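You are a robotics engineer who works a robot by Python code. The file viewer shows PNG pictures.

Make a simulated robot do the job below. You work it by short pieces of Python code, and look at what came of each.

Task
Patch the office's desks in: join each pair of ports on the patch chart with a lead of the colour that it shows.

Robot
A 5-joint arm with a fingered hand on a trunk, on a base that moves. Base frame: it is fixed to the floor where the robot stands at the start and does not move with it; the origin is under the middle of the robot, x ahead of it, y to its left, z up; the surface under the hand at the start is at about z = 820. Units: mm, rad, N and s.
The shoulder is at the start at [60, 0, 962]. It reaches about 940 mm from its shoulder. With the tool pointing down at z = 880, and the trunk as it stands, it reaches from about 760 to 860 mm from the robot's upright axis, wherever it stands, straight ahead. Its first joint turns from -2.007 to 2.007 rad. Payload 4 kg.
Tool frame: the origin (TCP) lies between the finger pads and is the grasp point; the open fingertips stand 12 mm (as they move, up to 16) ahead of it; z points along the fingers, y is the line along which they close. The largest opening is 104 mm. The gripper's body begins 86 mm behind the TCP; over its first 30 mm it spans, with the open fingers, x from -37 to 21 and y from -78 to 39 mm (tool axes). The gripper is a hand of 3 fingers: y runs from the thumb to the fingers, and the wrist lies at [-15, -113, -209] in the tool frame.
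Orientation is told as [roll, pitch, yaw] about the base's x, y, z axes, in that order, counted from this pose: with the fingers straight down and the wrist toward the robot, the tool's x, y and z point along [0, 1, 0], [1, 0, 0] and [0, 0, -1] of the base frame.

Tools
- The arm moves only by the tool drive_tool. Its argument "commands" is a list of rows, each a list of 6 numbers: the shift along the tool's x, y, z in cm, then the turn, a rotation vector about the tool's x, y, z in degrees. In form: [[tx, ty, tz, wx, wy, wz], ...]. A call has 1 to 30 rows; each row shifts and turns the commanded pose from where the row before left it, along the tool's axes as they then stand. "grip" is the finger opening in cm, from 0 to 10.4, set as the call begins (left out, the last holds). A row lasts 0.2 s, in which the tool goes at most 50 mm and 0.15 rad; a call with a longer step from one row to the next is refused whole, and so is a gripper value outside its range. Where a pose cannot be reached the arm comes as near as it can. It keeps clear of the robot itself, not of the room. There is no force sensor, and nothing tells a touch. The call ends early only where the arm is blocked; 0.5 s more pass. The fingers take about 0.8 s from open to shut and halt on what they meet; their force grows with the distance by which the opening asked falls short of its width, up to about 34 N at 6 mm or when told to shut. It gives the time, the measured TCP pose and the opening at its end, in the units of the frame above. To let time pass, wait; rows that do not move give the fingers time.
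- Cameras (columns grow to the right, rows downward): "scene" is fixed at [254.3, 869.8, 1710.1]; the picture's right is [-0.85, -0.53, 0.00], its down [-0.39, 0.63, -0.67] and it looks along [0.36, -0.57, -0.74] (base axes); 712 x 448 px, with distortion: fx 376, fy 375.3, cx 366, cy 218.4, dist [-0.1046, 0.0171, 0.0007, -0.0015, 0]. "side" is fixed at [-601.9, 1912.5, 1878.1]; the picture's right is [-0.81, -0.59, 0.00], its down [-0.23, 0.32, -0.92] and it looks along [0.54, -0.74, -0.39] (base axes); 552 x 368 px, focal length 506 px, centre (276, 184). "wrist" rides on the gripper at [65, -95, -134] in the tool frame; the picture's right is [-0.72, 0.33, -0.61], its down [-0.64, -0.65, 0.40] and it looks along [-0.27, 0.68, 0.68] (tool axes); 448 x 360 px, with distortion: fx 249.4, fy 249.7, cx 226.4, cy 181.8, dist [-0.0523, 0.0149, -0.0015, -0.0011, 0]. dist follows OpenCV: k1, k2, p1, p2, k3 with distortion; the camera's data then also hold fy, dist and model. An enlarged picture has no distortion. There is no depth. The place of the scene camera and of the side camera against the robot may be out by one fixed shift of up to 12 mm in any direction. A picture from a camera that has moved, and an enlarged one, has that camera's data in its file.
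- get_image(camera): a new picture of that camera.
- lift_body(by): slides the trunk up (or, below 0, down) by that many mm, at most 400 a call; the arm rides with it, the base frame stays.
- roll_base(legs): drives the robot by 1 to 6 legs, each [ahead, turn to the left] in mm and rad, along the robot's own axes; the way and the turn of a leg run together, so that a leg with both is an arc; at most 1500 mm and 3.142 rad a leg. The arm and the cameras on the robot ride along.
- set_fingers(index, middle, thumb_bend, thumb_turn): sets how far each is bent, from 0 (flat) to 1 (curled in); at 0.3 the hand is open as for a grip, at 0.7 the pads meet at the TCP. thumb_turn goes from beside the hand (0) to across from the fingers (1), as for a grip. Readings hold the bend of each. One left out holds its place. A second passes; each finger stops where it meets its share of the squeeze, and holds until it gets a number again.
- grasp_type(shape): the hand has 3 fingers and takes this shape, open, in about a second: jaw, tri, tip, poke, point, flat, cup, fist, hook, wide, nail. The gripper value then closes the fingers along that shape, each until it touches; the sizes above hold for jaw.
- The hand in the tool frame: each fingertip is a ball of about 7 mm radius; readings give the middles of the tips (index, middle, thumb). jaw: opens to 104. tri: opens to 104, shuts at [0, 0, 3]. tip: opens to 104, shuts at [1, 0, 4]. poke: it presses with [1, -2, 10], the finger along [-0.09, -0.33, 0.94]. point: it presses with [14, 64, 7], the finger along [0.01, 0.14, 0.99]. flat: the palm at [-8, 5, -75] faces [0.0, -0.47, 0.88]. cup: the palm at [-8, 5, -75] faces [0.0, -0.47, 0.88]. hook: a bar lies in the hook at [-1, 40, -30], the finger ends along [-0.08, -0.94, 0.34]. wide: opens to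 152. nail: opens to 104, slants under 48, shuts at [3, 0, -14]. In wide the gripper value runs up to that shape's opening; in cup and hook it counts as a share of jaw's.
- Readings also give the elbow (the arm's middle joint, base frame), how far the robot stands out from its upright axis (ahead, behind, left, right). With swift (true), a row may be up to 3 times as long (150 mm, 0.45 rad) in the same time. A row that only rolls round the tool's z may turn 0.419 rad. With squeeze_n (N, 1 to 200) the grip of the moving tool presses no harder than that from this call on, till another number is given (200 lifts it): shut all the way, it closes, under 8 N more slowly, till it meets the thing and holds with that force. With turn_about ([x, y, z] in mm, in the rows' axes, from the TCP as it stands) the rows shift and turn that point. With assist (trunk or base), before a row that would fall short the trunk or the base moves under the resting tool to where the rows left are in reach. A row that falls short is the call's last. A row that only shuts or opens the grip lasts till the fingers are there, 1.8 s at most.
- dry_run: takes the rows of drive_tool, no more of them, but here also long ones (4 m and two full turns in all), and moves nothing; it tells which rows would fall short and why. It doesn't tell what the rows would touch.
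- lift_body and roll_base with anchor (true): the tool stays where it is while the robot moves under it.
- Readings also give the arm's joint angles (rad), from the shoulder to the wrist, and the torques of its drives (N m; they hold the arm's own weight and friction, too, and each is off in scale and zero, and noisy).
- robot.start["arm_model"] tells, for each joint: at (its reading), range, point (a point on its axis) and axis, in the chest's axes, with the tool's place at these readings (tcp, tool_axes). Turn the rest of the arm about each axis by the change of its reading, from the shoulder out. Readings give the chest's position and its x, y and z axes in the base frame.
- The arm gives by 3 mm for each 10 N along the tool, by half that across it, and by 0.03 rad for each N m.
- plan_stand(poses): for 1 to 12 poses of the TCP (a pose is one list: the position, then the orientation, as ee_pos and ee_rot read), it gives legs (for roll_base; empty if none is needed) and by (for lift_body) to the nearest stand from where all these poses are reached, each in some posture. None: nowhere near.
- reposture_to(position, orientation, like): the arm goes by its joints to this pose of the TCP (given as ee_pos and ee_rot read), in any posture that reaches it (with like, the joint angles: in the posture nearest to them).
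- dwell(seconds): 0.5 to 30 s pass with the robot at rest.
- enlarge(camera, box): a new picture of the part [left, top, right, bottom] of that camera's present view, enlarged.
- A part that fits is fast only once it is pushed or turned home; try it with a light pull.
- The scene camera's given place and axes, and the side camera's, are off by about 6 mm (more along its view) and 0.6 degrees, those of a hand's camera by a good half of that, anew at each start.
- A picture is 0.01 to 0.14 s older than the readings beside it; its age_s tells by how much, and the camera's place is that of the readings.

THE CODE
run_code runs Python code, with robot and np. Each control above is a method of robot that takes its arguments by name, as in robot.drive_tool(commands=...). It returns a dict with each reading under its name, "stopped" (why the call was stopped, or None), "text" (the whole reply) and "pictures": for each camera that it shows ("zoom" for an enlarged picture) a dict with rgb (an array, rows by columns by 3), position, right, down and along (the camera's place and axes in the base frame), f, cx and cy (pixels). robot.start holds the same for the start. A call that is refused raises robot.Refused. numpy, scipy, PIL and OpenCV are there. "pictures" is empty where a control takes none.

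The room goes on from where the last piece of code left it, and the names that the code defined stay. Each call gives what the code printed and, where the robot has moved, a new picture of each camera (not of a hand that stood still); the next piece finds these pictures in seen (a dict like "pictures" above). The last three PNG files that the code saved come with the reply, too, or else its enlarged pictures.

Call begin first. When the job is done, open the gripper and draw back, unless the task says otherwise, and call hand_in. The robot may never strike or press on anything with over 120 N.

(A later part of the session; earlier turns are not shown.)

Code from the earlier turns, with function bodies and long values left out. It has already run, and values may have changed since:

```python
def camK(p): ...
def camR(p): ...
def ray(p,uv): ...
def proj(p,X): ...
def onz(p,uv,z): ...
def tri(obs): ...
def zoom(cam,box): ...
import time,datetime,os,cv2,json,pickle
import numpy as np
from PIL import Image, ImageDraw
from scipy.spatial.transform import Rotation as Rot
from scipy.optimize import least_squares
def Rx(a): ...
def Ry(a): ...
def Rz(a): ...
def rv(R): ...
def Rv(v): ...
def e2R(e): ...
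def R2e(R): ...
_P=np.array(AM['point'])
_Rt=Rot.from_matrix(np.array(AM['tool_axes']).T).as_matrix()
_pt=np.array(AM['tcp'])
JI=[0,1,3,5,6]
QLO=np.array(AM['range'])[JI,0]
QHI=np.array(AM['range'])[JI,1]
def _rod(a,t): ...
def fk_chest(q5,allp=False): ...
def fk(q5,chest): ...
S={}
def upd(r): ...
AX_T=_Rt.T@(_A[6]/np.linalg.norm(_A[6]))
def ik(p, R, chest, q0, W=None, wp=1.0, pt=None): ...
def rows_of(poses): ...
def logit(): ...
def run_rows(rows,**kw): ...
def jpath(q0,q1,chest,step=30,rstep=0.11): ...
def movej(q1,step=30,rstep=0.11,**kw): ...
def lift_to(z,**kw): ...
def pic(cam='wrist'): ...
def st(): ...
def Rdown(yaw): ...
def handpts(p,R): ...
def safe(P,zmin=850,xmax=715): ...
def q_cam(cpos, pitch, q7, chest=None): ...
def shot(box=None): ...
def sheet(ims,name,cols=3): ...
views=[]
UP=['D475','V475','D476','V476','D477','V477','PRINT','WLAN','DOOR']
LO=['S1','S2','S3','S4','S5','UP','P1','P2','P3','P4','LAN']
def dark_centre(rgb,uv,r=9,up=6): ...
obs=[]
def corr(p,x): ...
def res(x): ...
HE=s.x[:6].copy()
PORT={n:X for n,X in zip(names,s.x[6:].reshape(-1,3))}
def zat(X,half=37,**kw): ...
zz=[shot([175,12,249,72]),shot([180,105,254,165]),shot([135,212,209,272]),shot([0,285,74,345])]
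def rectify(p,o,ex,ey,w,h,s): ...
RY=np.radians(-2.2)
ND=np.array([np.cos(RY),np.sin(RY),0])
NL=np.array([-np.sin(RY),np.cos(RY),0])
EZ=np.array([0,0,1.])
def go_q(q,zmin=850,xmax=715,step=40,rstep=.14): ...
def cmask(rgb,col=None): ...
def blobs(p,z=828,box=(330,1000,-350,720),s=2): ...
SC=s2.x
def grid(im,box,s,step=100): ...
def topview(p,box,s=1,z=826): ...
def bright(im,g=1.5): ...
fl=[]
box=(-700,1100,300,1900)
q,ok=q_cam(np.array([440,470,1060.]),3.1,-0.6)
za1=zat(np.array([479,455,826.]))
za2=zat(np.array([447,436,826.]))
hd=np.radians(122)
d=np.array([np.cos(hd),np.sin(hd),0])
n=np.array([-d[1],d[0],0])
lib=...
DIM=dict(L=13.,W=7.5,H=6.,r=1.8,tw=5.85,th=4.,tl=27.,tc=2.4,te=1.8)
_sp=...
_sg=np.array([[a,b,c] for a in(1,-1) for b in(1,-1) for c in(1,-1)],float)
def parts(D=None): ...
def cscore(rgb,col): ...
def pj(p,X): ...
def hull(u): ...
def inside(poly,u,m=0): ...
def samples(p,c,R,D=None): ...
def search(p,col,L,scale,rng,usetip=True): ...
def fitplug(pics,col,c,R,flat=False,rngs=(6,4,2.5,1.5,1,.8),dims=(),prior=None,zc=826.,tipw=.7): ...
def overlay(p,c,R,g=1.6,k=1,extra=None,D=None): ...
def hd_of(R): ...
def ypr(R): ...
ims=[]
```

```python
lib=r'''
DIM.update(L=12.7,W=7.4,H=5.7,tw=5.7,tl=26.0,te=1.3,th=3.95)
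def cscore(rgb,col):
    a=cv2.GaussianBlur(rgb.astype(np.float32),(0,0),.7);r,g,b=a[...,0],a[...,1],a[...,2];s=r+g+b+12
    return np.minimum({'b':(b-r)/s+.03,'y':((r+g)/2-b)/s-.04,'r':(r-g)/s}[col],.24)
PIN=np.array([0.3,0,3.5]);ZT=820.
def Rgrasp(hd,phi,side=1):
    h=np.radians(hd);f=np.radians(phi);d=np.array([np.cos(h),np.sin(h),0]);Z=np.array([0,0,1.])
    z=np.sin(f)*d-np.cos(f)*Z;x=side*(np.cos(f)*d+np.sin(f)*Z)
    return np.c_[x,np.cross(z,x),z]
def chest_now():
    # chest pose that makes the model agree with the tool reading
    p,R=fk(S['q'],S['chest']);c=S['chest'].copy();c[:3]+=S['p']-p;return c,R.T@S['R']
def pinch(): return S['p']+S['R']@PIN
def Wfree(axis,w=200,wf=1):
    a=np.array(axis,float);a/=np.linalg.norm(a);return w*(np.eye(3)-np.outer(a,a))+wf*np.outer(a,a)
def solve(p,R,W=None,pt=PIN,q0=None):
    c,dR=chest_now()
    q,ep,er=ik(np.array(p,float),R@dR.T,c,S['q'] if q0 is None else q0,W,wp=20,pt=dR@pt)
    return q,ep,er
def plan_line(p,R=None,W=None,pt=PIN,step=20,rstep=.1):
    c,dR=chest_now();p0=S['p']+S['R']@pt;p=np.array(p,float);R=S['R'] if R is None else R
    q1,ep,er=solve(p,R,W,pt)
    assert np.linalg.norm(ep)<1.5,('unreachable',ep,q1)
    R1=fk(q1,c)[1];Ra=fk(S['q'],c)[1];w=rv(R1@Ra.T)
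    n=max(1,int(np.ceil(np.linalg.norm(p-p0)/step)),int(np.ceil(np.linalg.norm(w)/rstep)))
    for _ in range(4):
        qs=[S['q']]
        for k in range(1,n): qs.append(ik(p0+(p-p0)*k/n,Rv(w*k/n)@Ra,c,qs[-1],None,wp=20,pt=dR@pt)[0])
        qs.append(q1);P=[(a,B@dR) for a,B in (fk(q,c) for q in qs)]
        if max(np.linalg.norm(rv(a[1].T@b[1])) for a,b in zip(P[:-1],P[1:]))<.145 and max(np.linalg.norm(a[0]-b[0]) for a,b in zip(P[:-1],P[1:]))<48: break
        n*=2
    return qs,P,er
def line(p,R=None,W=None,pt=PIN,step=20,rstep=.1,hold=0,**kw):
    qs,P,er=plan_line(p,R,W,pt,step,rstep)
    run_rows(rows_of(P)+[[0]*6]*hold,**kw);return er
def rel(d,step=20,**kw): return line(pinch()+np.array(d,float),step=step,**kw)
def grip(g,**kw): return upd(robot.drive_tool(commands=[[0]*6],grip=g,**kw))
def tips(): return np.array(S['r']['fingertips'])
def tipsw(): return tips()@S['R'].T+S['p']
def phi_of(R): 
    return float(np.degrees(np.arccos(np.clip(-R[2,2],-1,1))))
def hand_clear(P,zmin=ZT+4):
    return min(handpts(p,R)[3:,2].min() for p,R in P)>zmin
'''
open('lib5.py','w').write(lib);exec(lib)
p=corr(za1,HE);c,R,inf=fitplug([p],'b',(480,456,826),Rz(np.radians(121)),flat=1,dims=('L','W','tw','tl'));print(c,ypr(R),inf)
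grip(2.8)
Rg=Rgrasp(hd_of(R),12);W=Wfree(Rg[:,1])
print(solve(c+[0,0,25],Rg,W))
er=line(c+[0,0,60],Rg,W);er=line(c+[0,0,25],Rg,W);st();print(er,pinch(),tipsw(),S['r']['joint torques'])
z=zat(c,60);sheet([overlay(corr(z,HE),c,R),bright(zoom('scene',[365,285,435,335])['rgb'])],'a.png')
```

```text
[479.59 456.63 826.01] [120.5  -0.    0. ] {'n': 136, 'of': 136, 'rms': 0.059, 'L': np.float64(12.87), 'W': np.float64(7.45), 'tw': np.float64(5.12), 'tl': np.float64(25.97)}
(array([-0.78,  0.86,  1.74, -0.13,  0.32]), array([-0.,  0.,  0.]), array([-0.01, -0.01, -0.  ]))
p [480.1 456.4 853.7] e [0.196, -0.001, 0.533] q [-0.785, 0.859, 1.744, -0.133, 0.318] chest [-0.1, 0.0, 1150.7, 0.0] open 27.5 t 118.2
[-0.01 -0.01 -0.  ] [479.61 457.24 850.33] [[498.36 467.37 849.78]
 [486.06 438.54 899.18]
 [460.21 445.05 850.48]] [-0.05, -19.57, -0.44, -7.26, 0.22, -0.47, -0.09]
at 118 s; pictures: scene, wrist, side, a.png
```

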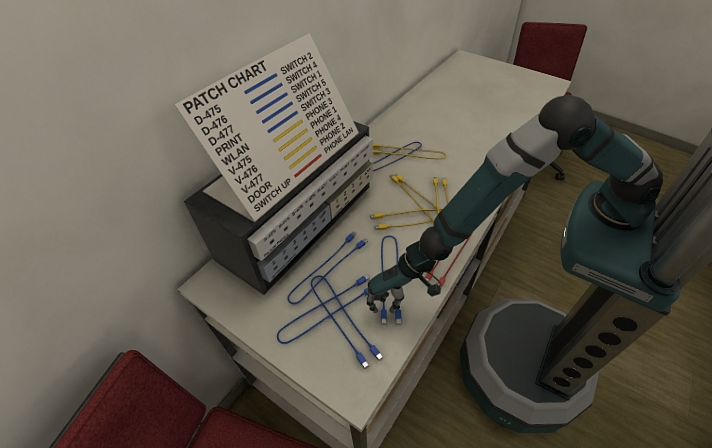

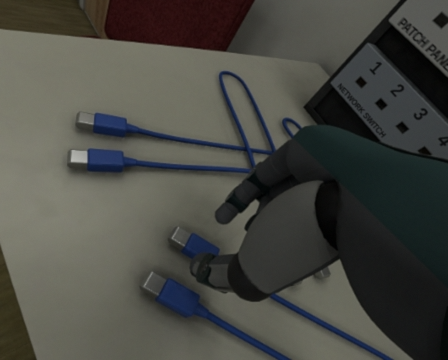

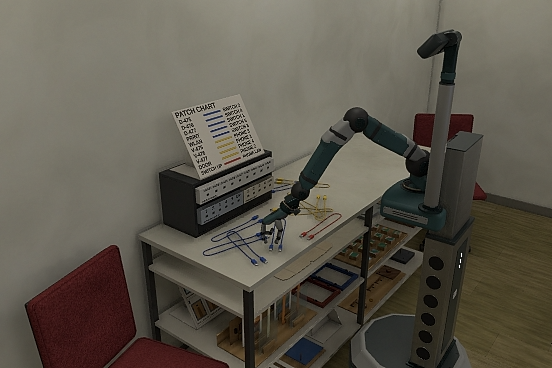

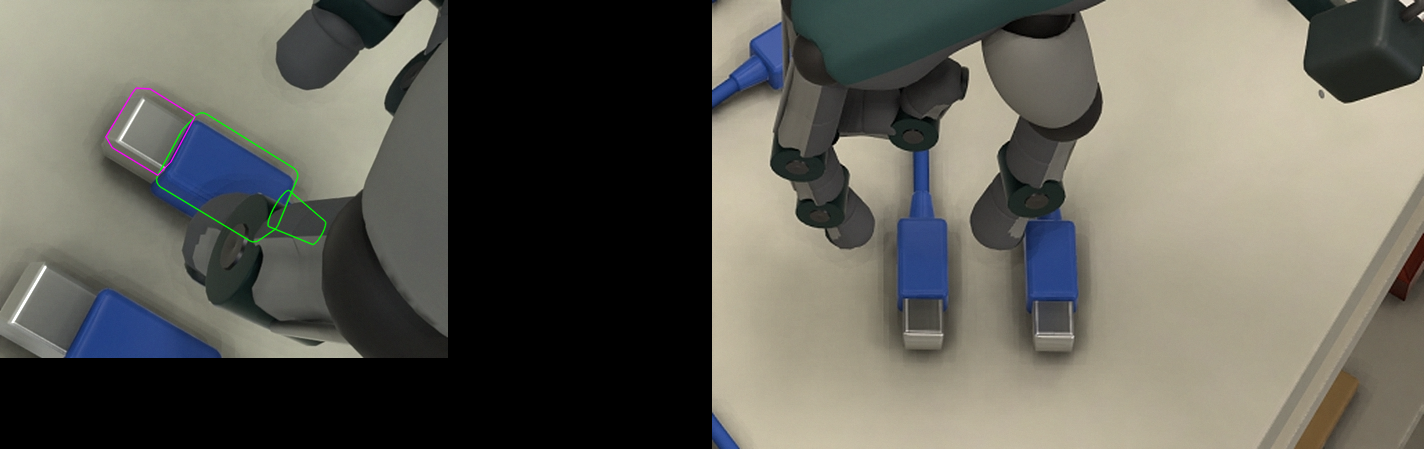

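```python
zb1=z
c2,R2,inf=fitplug([corr(za1,HE),corr(zb1,HE)],'b',c,R,flat=1e-3);print(c2,ypr(R2),inf)
line([c[0],c[1],832],Rg,W,step=10)
def tq(): return np.array(S['r']['joint torques'])[JI]
print(pinch(),tipsw()[[0,2],2],tq())
for k in range(8):
    run_rows([[*(S['R'].T@np.array([0,0,-0.1])),0,0,0]]);print(k,pinch(),tipsw()[[0,2],2],tq(),S['r']['opening'])
    if tq()[1]>-16: break
```

```text
[479.97 456.59 821.78] [120.9   0.1   0.3] {'n': 228, 'of': 279, 'rms': 0.15}
[477.91 456.74 834.03] [833.48 834.18] [ -0.16 -19.97  -6.81  -0.66  -0.06]
0 [478.41 456.54 832.93] [832.38 833.08] [ -0.05 -19.53  -6.86  -0.61  -0.06] 27.5
1 [478.41 455.64 831.43] [830.88 831.58] [ -0.43 -19.7   -6.99  -0.6   -0.04] 27.5
2 [479.31 456.44 830.22] [829.68 830.38] [ -0.17 -19.66  -7.05  -0.46  -0.11] 27.5
3 [478.91 456.24 829.12] [828.58 829.28] [ -0.53 -19.13  -6.95  -0.69  -0.12] 27.5
4 [479.01 456.44 828.83] [828.28 828.98] [ -0.43 -18.2   -6.42  -0.3   -0.08] 27.8
5 [479.01 456.54 828.83] [828.57 828.98] [ -0.27 -17.08  -5.36  -0.06  -0.11] 27.6
6 [479.   456.33 829.02] [828.51 829.23] [ -0.84 -15.84  -5.81  -0.01  -0.14] 26.7
at 123 s; pictures: scene, wrist, side
```

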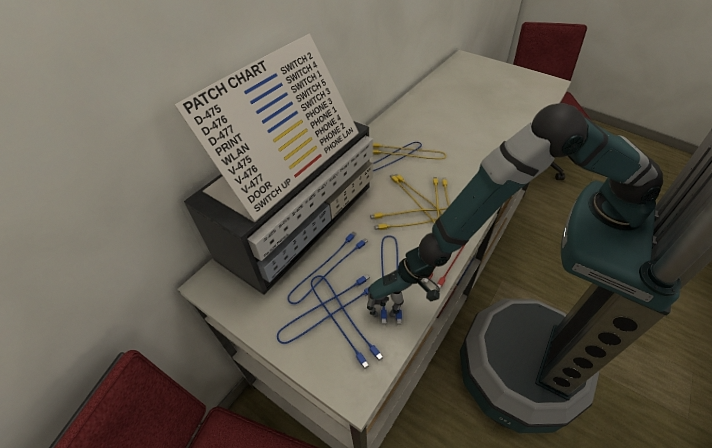

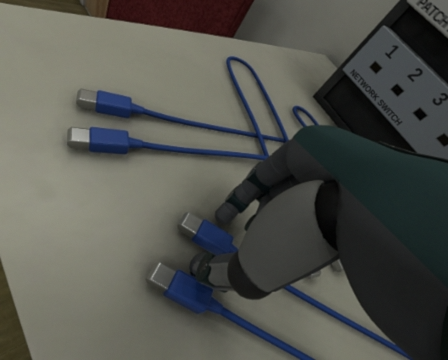

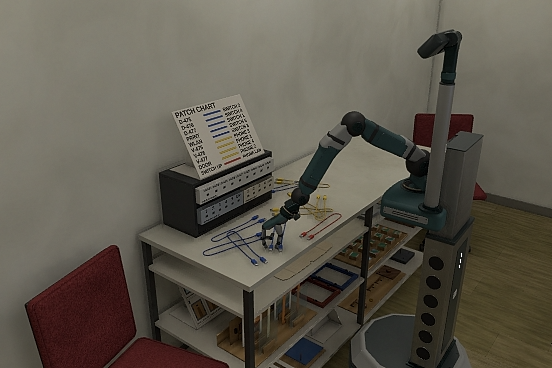

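```python
def nudge(d,**kw): return run_rows([[*map(float,S['R'].T@np.array(d,float)/10),0,0,0]],**kw)
ims=[shot([150,185,270,281])]
nudge([0,0,3.0]);print(pinch(),tq())
grip(0,squeeze_n=20);print(S['r']['opening'],tips(),pinch(),tq());ims.append(shot([150,185,270,281]));zs1=zoom('scene',[365,285,435,335])
rel([0,0,40],step=8);print(S['r']['opening'],tips(),pinch(),tq());ims.append(shot([150,185,270,281]));zs2=zoom('scene',[355,275,435,335])
sheet([bright(i['rgb']) for i in ims],'a.png');sheet([bright(zs1['rgb']),bright(zs2['rgb'])],'b.png')
```

```text
[479.7  456.53 828.82] [ -0.34 -19.27  -6.55  -0.57  -0.03]
10.1 [[  1.3  11.    3.7]
 [ -8.4  -3.2 -53.1]
 [  0.1 -11.7   1.7]] [480.01 456.63 828.42] [ -0.19 -19.83  -6.99  -0.59  -0.07]
10.1 [[  1.3  11.    3.7]
 [ -8.4  -4.1 -58.4]
 [  0.1 -11.7   1.7]] [479.31 457.44 869.32] [ -0.25 -18.69  -7.43  -0.5   -0.07]
at 127 s; pictures: scene, wrist, side, a.png, b.png
```

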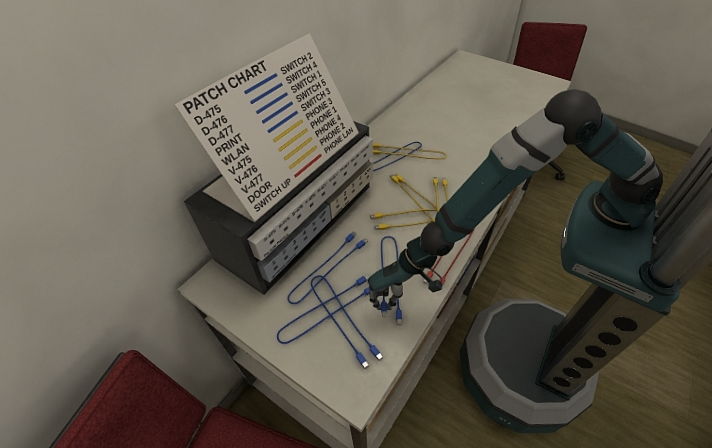

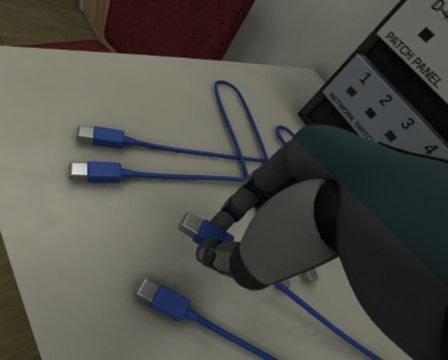

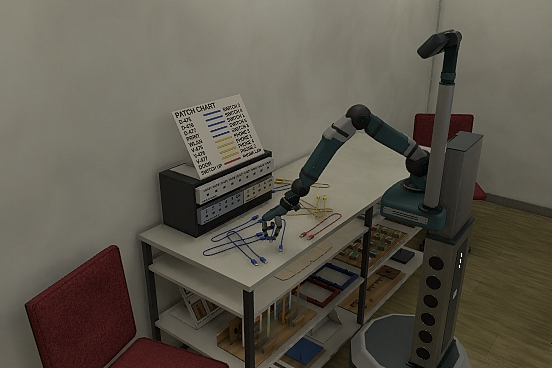

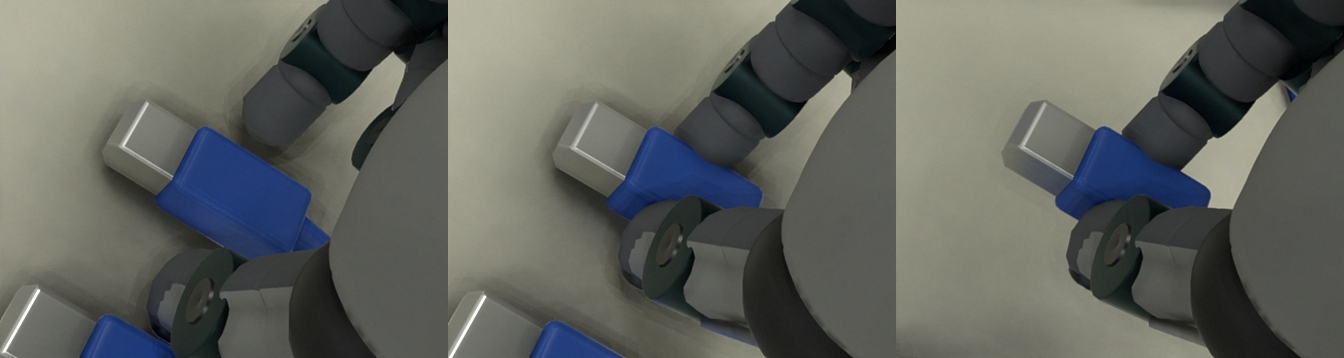

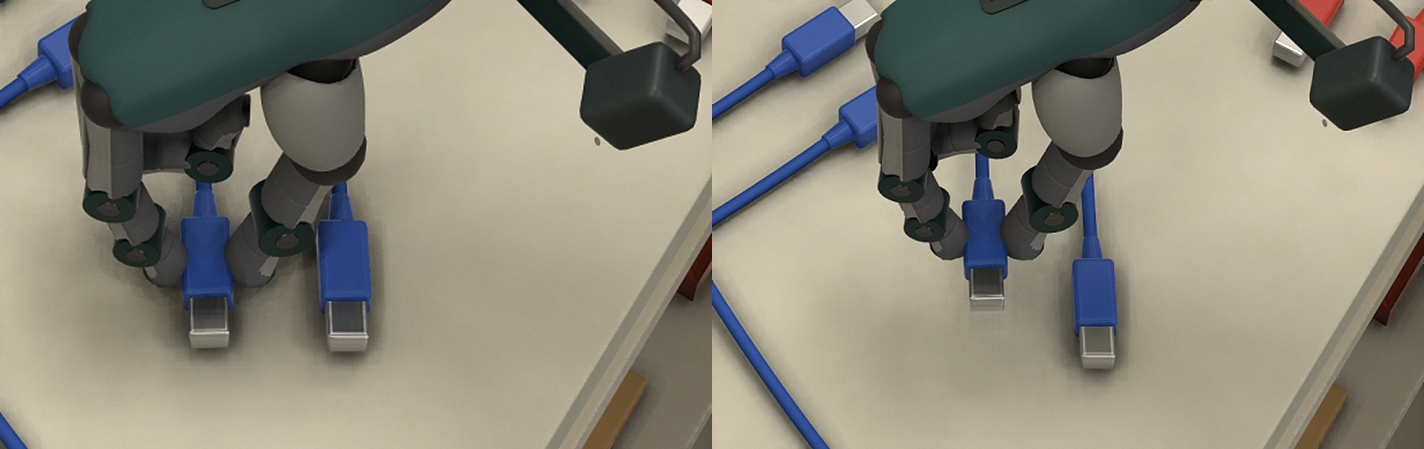

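```python
lib=r'''
def solve_place(p,hd,Rin,q0=None,chest=None,pt=PIN,wr=1.,wpit=1.,nom=None):
    # Rin: plug axes in the tool frame. Heading exact, tilt least.
    if chest is None: c,dR=chest_now()
    else: c,dR=chest,np.eye(3)
    best=None
    def f(q):
        a,B=fk(q,c);B=B@dR;Rp=B@Rin;e=Rot.from_matrix(Rz(-np.radians(hd))@Rp).as_euler('ZYX')
        return np.r_[(a+B@pt-p),e[0]*300,e[1]*30*wpit,e[2]*30*wr]
    az=np.arctan2(p[1]-c[1],p[0]-c[0]-60)-c[3]
    for q7 in (-2.4,-1.2,0,1.2,2.4):
        s=least_squares(f,[-az,.7,1.3,1.1,q7],bounds=(QLO+.03,QHI-.03),max_nfev=60)
        if best is None or s.cost<best.cost-1e-3: best=s
    a,B=fk(best.x,c);B=B@dR
    return best.x,ypr(B@Rin),float(np.linalg.norm(best.fun[:3])),B
def smap(name='m.png',box=(300,800,-100,760),s=1.1,sb=(255,150,490,420),marks=()):
    z=corr(zoom('scene',sb),SC);im=grid(bright(topview(z,box,s)),box,s)
    Image.fromarray(im).save(name);return z
'''
open('lib6.py','w').write(lib);exec(lib)
Rin=Rgrasp(0,11.3).T
q1,e,err,B=solve_place(np.array([430,430,880.]),-22,Rin);print(q1,e,err)
q2,e,err,B2=solve_place(np.array([510,400,840.]),-22,Rin);print(q2,e,err)
qs,P=jpath(S['q'],q1,S['chest']);print(np.array([p for p,_ in P]).T, safe(P,830))
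```

```text
[-0.86  1.12  1.    1.51  2.82] [-22.1  19.7  10.3] 0.3400238134083716
[-0.72  1.29  0.78  1.52  2.69] [-22.1  21.7  14.7] 0.3251158066073425
[[478.17 474.84 471.7  468.76 466.03 463.51 461.21 459.11 457.2  455.46 453.87 452.4  451.02 449.7  448.4  447.09 445.75 444.34 442.83 441.21 439.45 437.52
  435.43 433.16 430.71 428.07]
 [455.04 458.39 461.52 464.42 467.07 469.44 471.51 473.26 474.65 475.67 476.27 476.44 476.15 475.37 474.11 472.33 470.03 467.21 463.88 460.05 455.73 450.96
  445.75 440.17 434.24 428.03]
 [872.84 869.57 866.76 864.34 862.29 860.56 859.11 857.91 856.94 856.17 855.61 855.23 855.05 855.08 855.33 855.84 856.62 857.73 859.19 861.07 863.39 866.23
  869.62 873.61 878.26 883.6 ]] False
at 127 s; pictures: none, as the robot has not moved
```

```python
lib=r'''
HANDPTS=np.array([[0,0,12],[0,26,8],[0,-26,8],[12,48,-35],[-22,48,-35],[12,-42,-35],[-12,-42,-35],[25,60,-80],[-28,60,-80],[-37,-78,-100],[21,-78,-100],[-37,39,-100],[85,-110,-134],[85,-75,-134],[65,-95,-115],[65,-95,-160],[-15,-113,-209]],float)
'''
open('lib6.py','a').write(lib);exec(lib)
rel([0,0,35])
q1,e,err,B=solve_place(np.array([430,430,895.]),-22,Rin);go_q(q1,zmin=850,step=20,rstep=.1)
z1=zoom('scene',[290,200,490,400])
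q2,e,err,B2=solve_place(np.array([510,400,840.]),-22,Rin)
line([510,400,860],B2,step=15);line([510,400,838],B2,step=10);st();print(tipsw(),tq())
z2=zoom('scene',[290,200,490,400]);sheet([bright(z1['rgb']),bright(z2['rgb'])],'a.png')
```

```text
p [509.3 400.6 843.3] e [-0.192, 0.234, -2.054] q [-0.726, 1.297, 0.763, 1.527, 2.695] chest [-0.9, 0.5, 1150.5, 0.0] open 10.3 t 137.7
[[505.25 391.66 836.98]
 [507.37 390.69 901.57]
 [515.47 412.86 842.64]] [  0.1  -23.75  -8.25   0.57  -0.11]
at 138 s; pictures: scene, wrist, side, a.png
```

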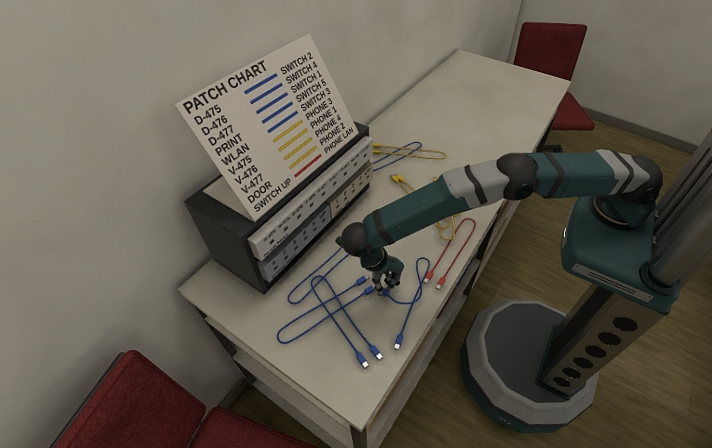

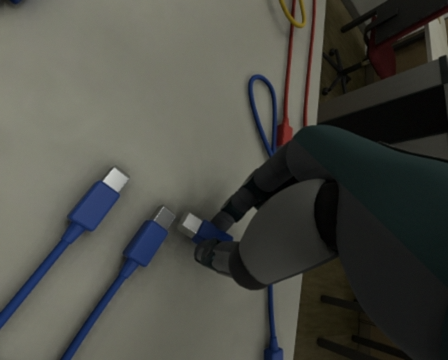

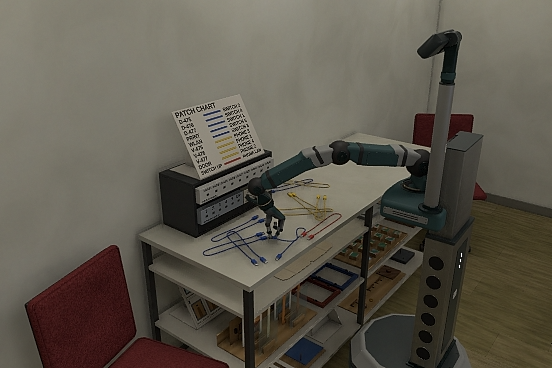

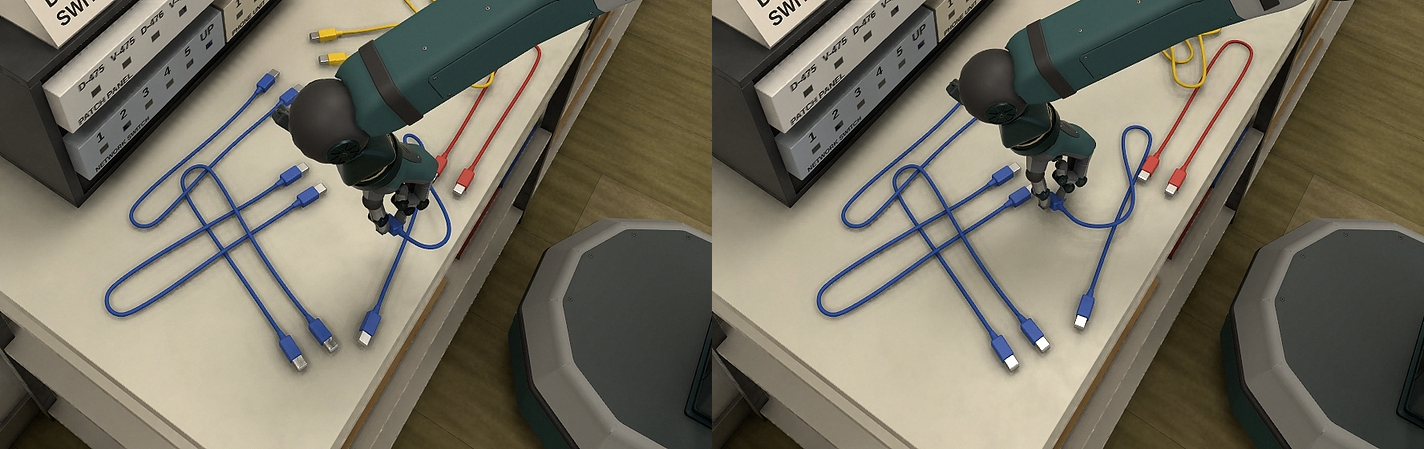

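```python
line([510,400,832],B2,step=5);print(tipsw()[[0,2],2],tq())
grip(2.2);rel([0,0,90])
z2=zoom('scene',[290,200,490,400]);Image.fromarray(bright(z2['rgb'])).save('a.png')
```

```text
[829.75 835.24] [ -0.31 -23.3   -7.58   0.34  -0.08]
at 141 s; pictures: scene, wrist, side, a.png
```

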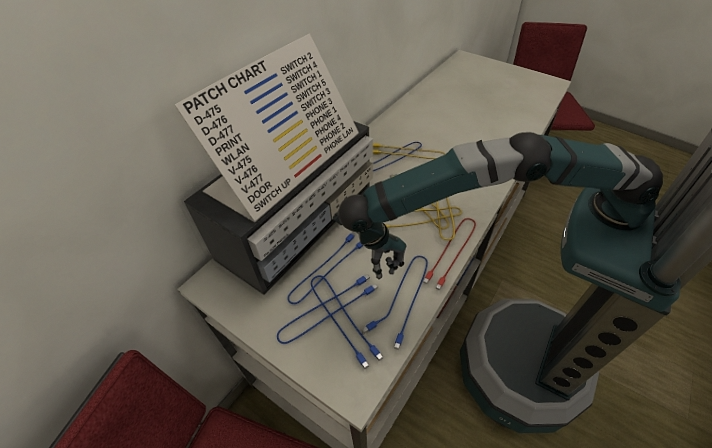

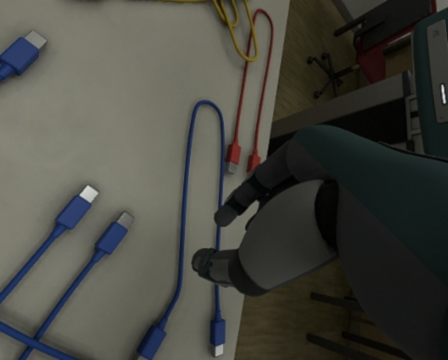

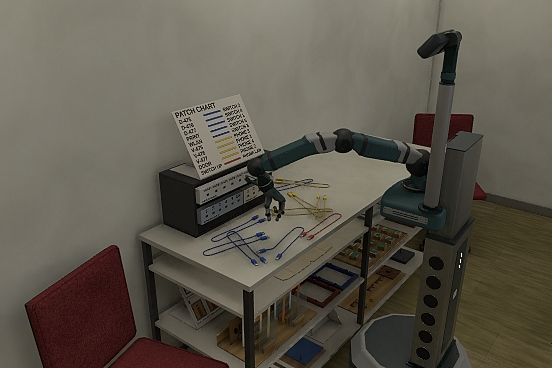

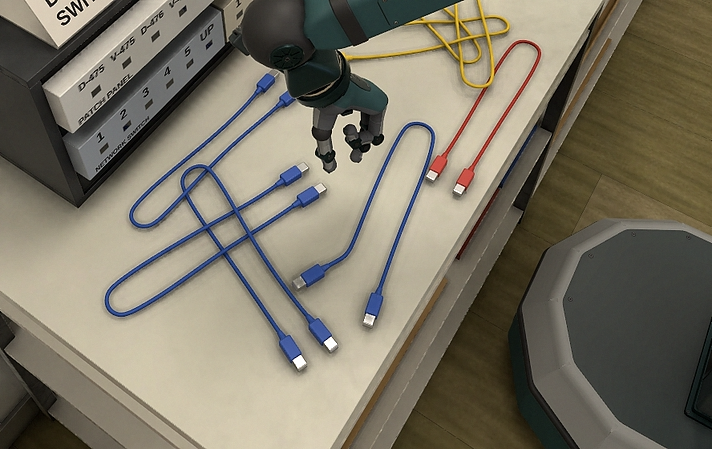

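```python
lib=r'''
UB=44.;ULANE=-15.
WR_T=_Rt.T@(_P[5]-_pt)
def uv(p): return np.array([ND[:2]@p[:2],NL[:2]@p[:2]])
def xy(u,v,z=0): return u*ND+v*NL+z*EZ
def wrap(a): return (a+np.pi)%(2*np.pi)-np.pi
def base(): return np.r_[uv(S['chest']),wrap(S['chest'][3]-RY)]
def roll(legs,**kw):
    legs=[[float(a),float(b)] for a,b in legs if abs(a)>.5 or abs(b)>.002]
    if not legs: return
    r=upd(robot.roll_base(legs=legs,**kw))
    if r['stopped']: print('BASE STOP',r['stopped'],r['text'][:300]);raise RuntimeError('base stopped')
    return r
def stand_for(p,R,pt=PIN,ub=UB):
    w=p-R@pt+R@WR_T;a=R@AX_T;wu,wv=uv(w);au,av=uv(a);t=(wu-ub-60)/au
    return wv-t*av,t*np.hypot(au,av),np.degrees(np.arctan2(av,au))
def chest_at(v,z,u=UB): return np.r_[xy(u,v,z),RY]
QPARK=np.array([0,0.1,1.9,1.1,0.8])
def drive_to(v,u=UB,tol=8):
    for it in range(4):
        b=base();dv=v-b[1]
        if abs(dv)<tol: break
        if abs(dv)>200:
            if b[0]>ULANE+5: roll([[0,-b[2]],[ULANE-b[0],0]]);b=base()
            du=ULANE-b[0];dv=v-b[1];h=np.arctan2(dv,du);d=np.hypot(du,dv)
            roll([[0,wrap(h-b[2])]]);b=base()
            if abs(wrap(h-b[2]))>.012: roll([[0,wrap(h-b[2])]])
            roll([[d,0]]);roll([[0,-base()[2]]])
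        else:
            h=-np.sign(dv)*min(.7,max(.2,abs(dv)/120))
            roll([[0,h-b[2]]]);b=base();roll([[(v-b[1])/np.sin(b[2]),0]]);roll([[0,-base()[2]]])
    b=base()
    if u-b[0]>30:
        h=float(np.clip(np.arctan2(v-b[1],u-b[0]),-.15,.15));roll([[0,h-b[2]],[u-b[0]-8,0]]);roll([[0,-base()[2]]])
    b=base()
    if abs(u-b[0])>3: roll([[u-b[0],0]])
    return base()
'''
open('lib7.py','w').write(lib);exec(lib)
RYd=np.degrees(RY)
for n in ['LAN','P4','S1','D475']:
    print(n,uv(PORT[n]),stand_for(PORT[n]-ND*20,Rgrasp(RYd,60)),stand_for(PORT[n]-ND*20,Rgrasp(RYd,55)))
rel([0,0,100]);go_q(QPARK,zmin=950);st();print(S['r']['stands out'])
t0=time.time();print(drive_to(stand_for(PORT['P4']-ND*20,Rgrasp(RYd,60))[0]),time.time()-t0);st();print(S['r']['robot x, y, heading'])
```

```text
LAN [743.29 130.67] (np.float64(615.9256842794648), np.float64(566.4918910280131), np.float64(-41.026015912859926)) (np.float64(645.3297734589838), np.float64(592.6869609857007), np.float64(-42.609816100230105))
P4 [743.32 170.7 ] (np.float64(655.9848429272417), np.float64(566.5310057447377), np.float64(-41.026015912859926)) (np.float64(685.3904010194033), np.float64(592.7270552163163), np.float64(-42.609816100230105))
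S1 [743.21 558.85] (np.float64(1044.0431007274465), np.float64(566.3899884367785), np.float64(-41.026015912859926)) (np.float64(1073.4433630607775), np.float64(592.5825065415564), np.float64(-42.609816100230105))
D475 [742.34 545.21] (np.float64(1029.643466765097), np.float64(565.2388940751854), np.float64(-41.026015912859926)) (np.float64(1059.0005009428303), np.float64(591.402586382109), np.float64(-42.609816100230105))
p [ 461.9   35.1 1135.6] e [0.036, 0.617, -0.778] q [0.003, 0.091, 1.908, 1.101, 0.796] chest [-0.7, 0.3, 1150.5, 0.0] open 21.3 t 145.2
[533.0, 286.0, 326.0, 326.0]
[ 44.81 657.    -0.  ] 11.348615407943726
p [ 531.8  669.8 1134.4] e [0.037, 0.616, -0.822] q [0.005, 0.093, 1.908, 1.1, 0.798] chest [70.0, 654.8, 1149.9, -0.04] open 21.3 t 163.6
[68.5, 656.8, -0.043]
at 164 s; pictures: scene, wrist, side
```

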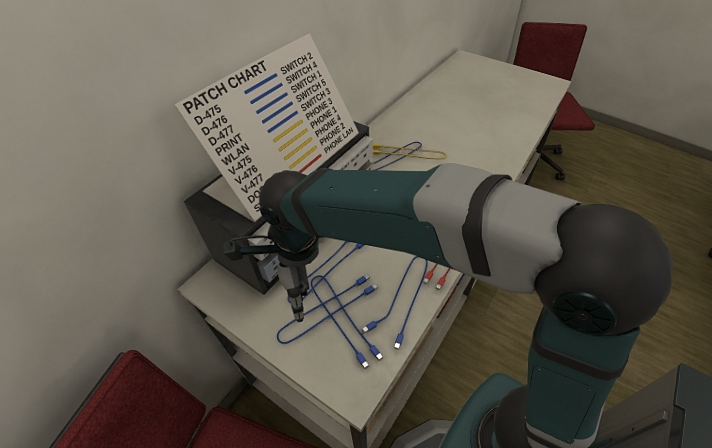

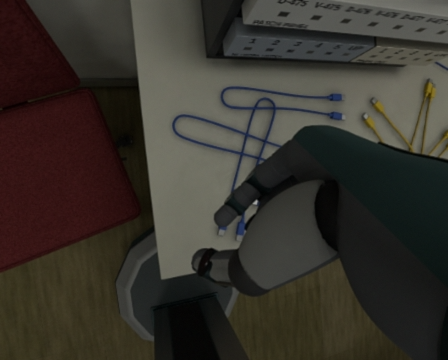

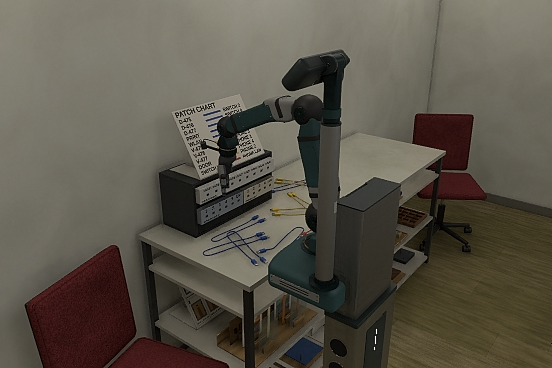

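```python
lib=r'''
def handmask():
    m=np.zeros((360,448),np.uint8)
    cv2.fillPoly(m,[np.array([[208,215],[238,178],[297,121],[330,121],[448,150],[448,360],[380,360],[335,275],[255,300],[205,282],[188,268],[190,245],[212,236]],np.int32)],1);return m>0
HM=handmask()
CAMW=robot.start['pictures']['wrist']
def rawpix(p,X):
    q=dict(p);q.update({k:CAMW[k] for k in('f','fy','cx','cy','dist')});return proj(q,X)
def pcorners(X,w=13.,h=9.): return np.array([X+NL*a*w/2+EZ*b*h/2 for a,b in((1,1),(-1,1),(-1,-1),(1,-1))])
def find_port(p,X,s=12):
    # returns the dark rectangle's edges (left,right,top,bottom offsets, mm) about X on the face plane
    C=pcorners(X,20,16);u=proj(p,C);h,w=p['rgb'].shape[:2]
    if (u<1).any() or (u[:,0]>w-2).any() or (u[:,1]>h-2).any(): return None
    g=rectify(p,X,-NL,-EZ,26,22,s).astype(np.float32).mean(2);g=cv2.GaussianBlur(g,(0,0),1.2)
    H,W=g.shape;lo=np.median(g[H//2-s:H//2+s,W//2-s:W//2+s]);hi=np.percentile(g,65)
    if hi-lo<8: return None
    n,lab,stt,cen=cv2.connectedComponentsWithStats((g<lo+.5*(hi-lo)).astype(np.uint8));k=lab[H//2,W//2]
    if k==0 or not(95<stt[k,4]/s/s<165): return None
    cx,cy=cen[k];cx=int(cx);cy=int(cy)
    def edges(prof,c,half):
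        d=np.gradient(prof);o=[]
        for sg in(-1,1):
            a=int(c+sg*half*s-1.0*s);b=int(c+sg*half*s+1.0*s)
            if a<1 or b>len(d)-2: return None
            e=sg*d[a:b];m=e.max();i=[j for j in range(1,len(e)-1) if e[j]>=e[j-1] and e[j]>=e[j+1] and e[j]>.6*m]
            if not i: return None
            i=i[0] if sg>0 else i[-1]
            o.append(a+i+.5*(e[i-1]-e[i+1])/(e[i-1]-2*e[i]+e[i+1]-1e-9))
        return o
    lg=np.log(g+10)
    ex=edges(lg[cy-3*s:cy+3*s].mean(0),cx,6.5);ey=edges(lg[:,cx-4*s:cx+4*s].mean(1),cy,4.5)
    if ex is None or ey is None: return None
    ex=(np.array(ex)+.5-W/2)/s;ey=(np.array(ey)+.5-H/2)/s
    if abs(ex[1]-ex[0]-13)>.9 or abs(ey[1]-ey[0]-9)>.9: return None
    return X-NL*ex.mean()-EZ*ey.mean(),ex[1]-ex[0],ey[1]-ey[0]
def port_obs(p,skip=()):
    o=[]
    for n,X in PORT.items():
        if n in skip: continue
        if ((X-p['position'])@p['along'])<50: continue
        u=rawpix(p,pcorners(X,17,13)).round().astype(int)
        if (u<0).any() or (u[:,0]>447).any() or (u[:,1]>359).any() or HM[u[:,1],u[:,0]].any(): continue
        r=find_port(p,X)
        if r is not None: o.append((n,proj(p,r[0]),r[0]-X,r[1],r[2]))
    return o
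'''
open('lib8.py','w').write(lib);exec(lib)
def setports(U,V,Zu,Zl,gap=68.):
    for i,n in enumerate(UP): PORT[n]=xy(U,V+200-50*i,Zu)
    for i,n in enumerate(LO): PORT[n]=xy(U,V+(180+gap/2-40*i if i<6 else -180-gap/2+40*(10-i)),Zl)
setports(743,345,1009.8,913.8)
grip(1.5);lift_to(1060)
cal=[]
def calshot():
    for b in ([60,60,260,220],[0,160,220,336],[170,0,350,144]):
        z=shot(b);o=port_obs(corr(z,HE));cal.append((z,o));print('  ',[(n,np.round([NL@d,d[2]],1).tolist(),round(a,1),round(b_,1)) for n,_,d,a,b_ in o][:4],len(o))
Rg=Rgrasp(RYd,60);W=Wfree(Rg[:,1])
q,ep,er=solve(PORT['V477']-ND*150,Rg,W,q0=np.array([.7,.8,1.3,0,1.2]));print(q,er);go_q(q);calshot()
for tgt in [PORT['PRINT']-ND*45,PORT['P4']-ND*45,PORT['P3']-ND*100+EZ*20]:
    line(tgt,Rg,W);st();calshot()
```

```text
[ 0.7   0.36  2.19 -0.61  1.27] [-0.   -0.06  0.  ]
   [('PRINT', [-2.0, -1.1], np.float32(12.5), np.float32(8.4)), ('WLAN', [-2.4, -1.2], np.float32(12.2), np.float32(8.3)), ('P4', [-2.3, -0.3], np.float32(12.5), np.float32(8.5))] 3
   [('D477', [-1.4, -1.0], np.float32(12.6), np.float32(8.5)), ('V477', [-1.7, -1.1], np.float32(12.5), np.float32(8.4)), ('PRINT', [-2.1, -1.2], np.float32(12.4), np.float32(8.3)), ('P1', [-1.7, -0.3], np.float32(12.8), np.float32(8.6))] 7
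   [] 0
p [ 704.9  217.2 1010.4] e [1.333, 0.004, -1.61] q [0.66, 0.675, 1.808, -0.721, 1.428] chest [68.3, 654.4, 1061.4, -0.04] open 15.5 t 171.0
   [('WLAN', [-1.2, 0.2], np.float32(12.8), np.float32(8.7)), ('DOOR', [-1.3, 0.2], np.float32(12.7), np.float32(8.7))] 2
   [('V477', [-0.9, 0.4], np.float32(12.8), np.float32(8.8)), ('PRINT', [-1.0, 0.3], np.float32(12.7), np.float32(8.6)), ('WLAN', [-1.2, 0.2], np.float32(12.8), np.float32(8.7))] 3
   [] 0
p [700.6 142.7 915.1] e [0.98, -0.004, -1.608] q [0.737, 0.871, 1.518, -0.36, 1.183] chest [68.3, 654.3, 1061.4, -0.04] open 15.5 t 172.9
   [('DOOR', [-2.7, -1.5], np.float32(12.5), np.float32(8.7)), ('LAN', [-2.8, -1.0], np.float32(12.8), np.float32(8.6))] 2
   [('P3', [-2.3, -1.1], np.float32(12.9), np.float32(8.7)), ('P4', [-2.5, -1.0], np.float32(12.9), np.float32(8.7)), ('LAN', [-2.8, -1.1], np.float32(12.7), np.float32(8.6))] 3
   [] 0
p [647.1 187.2 936.6] e [0.955, -0.002, -1.612] q [0.747, 0.67, 1.817, -0.438, 1.168] chest [68.5, 654.3, 1061.4, -0.04] open 15.5 t 174.1
   [('DOOR', [-0.4, -2.7], np.float32(12.2), np.float32(8.4)), ('P4', [-0.5, -1.7], np.float32(12.7), np.float32(8.6)), ('LAN', [-0.6, -1.8], np.float32(12.5), np.float32(8.5))] 3
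   [('P2', [-0.4, -1.7], np.float32(12.7), np.float32(8.6)), ('P3', [-0.5, -1.9], np.float32(12.7), np.float32(8.6)), ('P4', [-0.5, -1.8], np.float32(12.7), np.float32(8.6)), ('LAN', [-0.6, -1.8], np.float32(12.5), np.float32(8.4))] 4
   [] 0
at 174 s; pictures: scene, wrist, side, 169_zoom.png, 170_zoom.png, 171_zoom.png
```

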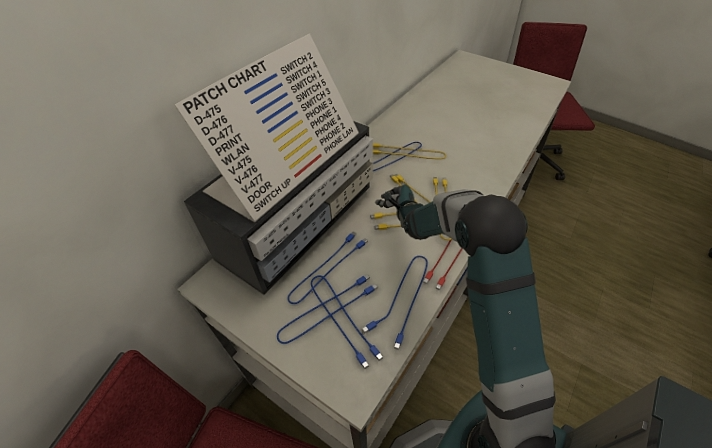

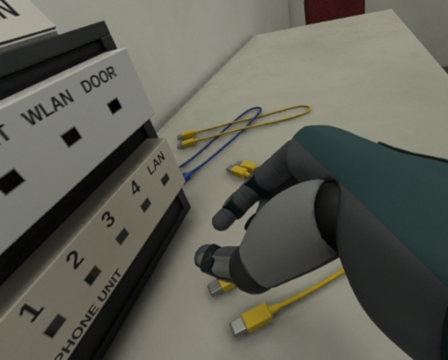

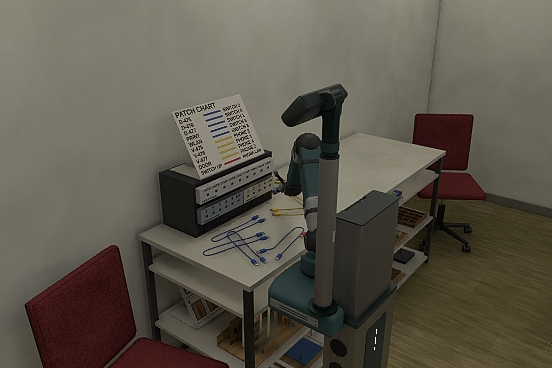

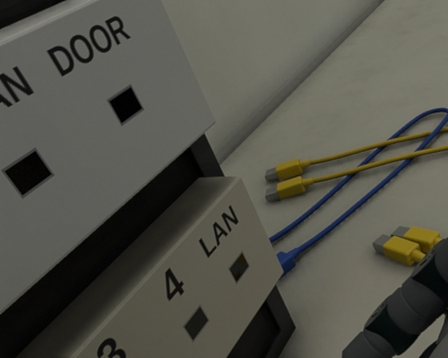

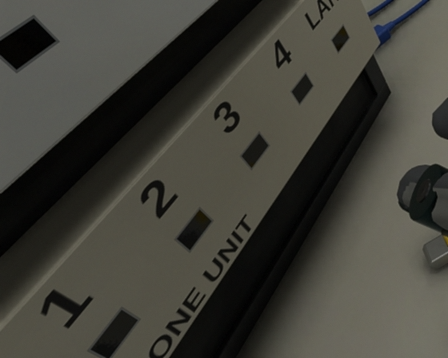

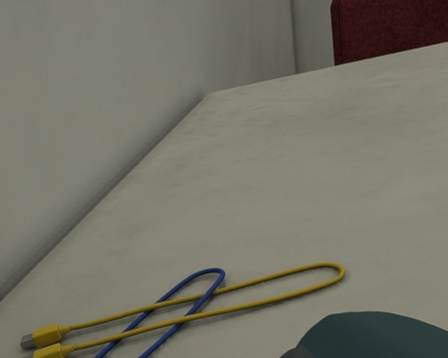

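```python
def calshot():
    for b in ([60,60,260,220],[0,160,220,336],[0,0,200,160]):
        z=shot(b);o=port_obs(corr(z,HE));cal.append((z,o))
    print(sum(len(c[1]) for c in cal[-3:]),end=' ')
for c,pt,q7 in [((560,420,1100),2.0,1.0),((540,450,1050),2.0,0.2),((540,500,1060),2.0,-0.7),((560,560,1080),2.1,0.6),((540,520,1080),2.0,1.8),((480,600,1120),2.1,1.0),((560,470,1120),2.2,2.5),((520,380,1130),2.2,1.4)]:
    q,ok=q_cam(np.array(c,float),pt,q7);qs,P=jpath(S['q'],q,S['chest'])
    if ok and safe(P,860,715): go_q(q);calshot()
    else: print('skip',end=' ')
for v in views: cal.append((v,[(n,u) for i,n,u in obs if views[i] is v]))
MT=np.mean([z['tR'].T@(z['position']-z['tp']) for z,_ in cal],0);MR=Rot.from_matrix([z['tR'].T@camR(z) for z,_ in cal]).mean().as_matrix()
def viatool(p):
    p=dict(p);p['position']=p['tp']+p['tR']@MT;p['right'],p['down'],p['along']=(p['tR']@MR).T;return p
def portmodel(y):
    U,V,Zu,Zl,gap,ry,dU=y;nd=np.array([np.cos(ry),np.sin(ry),0]);nl=np.array([-nd[1],nd[0],0]);o=xy(U,V);P={}
    for i,n in enumerate(UP): P[n]=o+nl*(200-50*i)+EZ*Zu
    for i,n in enumerate(LO): P[n]=o+nd*dU+nl*(180+gap/2-40*i if i<6 else -180-gap/2+40*(10-i))+EZ*Zl
    return P
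for nm,fn in (('given',lambda p:p),('tool',viatool)):
    C=[(fn(z),o) for z,o in cal if o]
    keys=sorted({tuple(z['tp']) for z,_ in C})
    def res(x):
        P=portmodel(x[6:13]);r=[];E=x[13:].reshape(-1,6)
        for z,o in C:
            pz=corr(z,x[:6]+E[keys.index(tuple(z['tp']))]);X=np.array([P[a[0]] for a in o])
            r.append(((proj(pz,X)-np.array([a[1] for a in o]))/.3).ravel())
        return np.concatenate(r+[(E/np.array([.5,.5,.5,2,2,2])).ravel(),x[:3]/4,x[3:6]/8])
    s=least_squares(res,np.r_[HE,743,345,1009.8,913.8,68,RY,0,np.zeros(6*len(keys))],loss='soft_l1',x_scale='jac',max_nfev=30)
    cov=np.linalg.inv(s.jac.T@s.jac)
    print('\n',nm,s.cost,s.x[:13],np.degrees(s.x[11]),np.sqrt(np.diag(cov))[:13],s.x[13:].reshape(-1,6).std(0))
    globals()['s_'+nm]=s
```

```text
11 12 15 13 14 skip 17 16 
 given 67.93070941831299 [   3.05   -3.15    3.73   -1.66   -6.9     5.51  741.41  344.07 1009.61  914.9    66.69   -0.04   -0.36] -2.346000436395597 [0.37 0.3  0.49 0.81 1.02 0.81 0.47 0.27 0.38 0.39 0.07 0.   0.12] [0.42 0.45 0.66 0.85 1.39 1.14]

 tool 62.03982458603102 [   2.48   -3.36    3.53   -1.85   -5.79    5.56  741.98  344.41 1009.82  915.09   66.71   -0.04   -0.42] -2.390994567132293 [0.36 0.28 0.5  0.84 0.99 0.83 0.48 0.28 0.38 0.39 0.07 0.   0.12] [0.48 0.35 0.52 1.12 1.35 1.02]
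at 188 s; pictures: scene, wrist, side, 198_zoom.png, 199_zoom.png, 200_zoom.png
```

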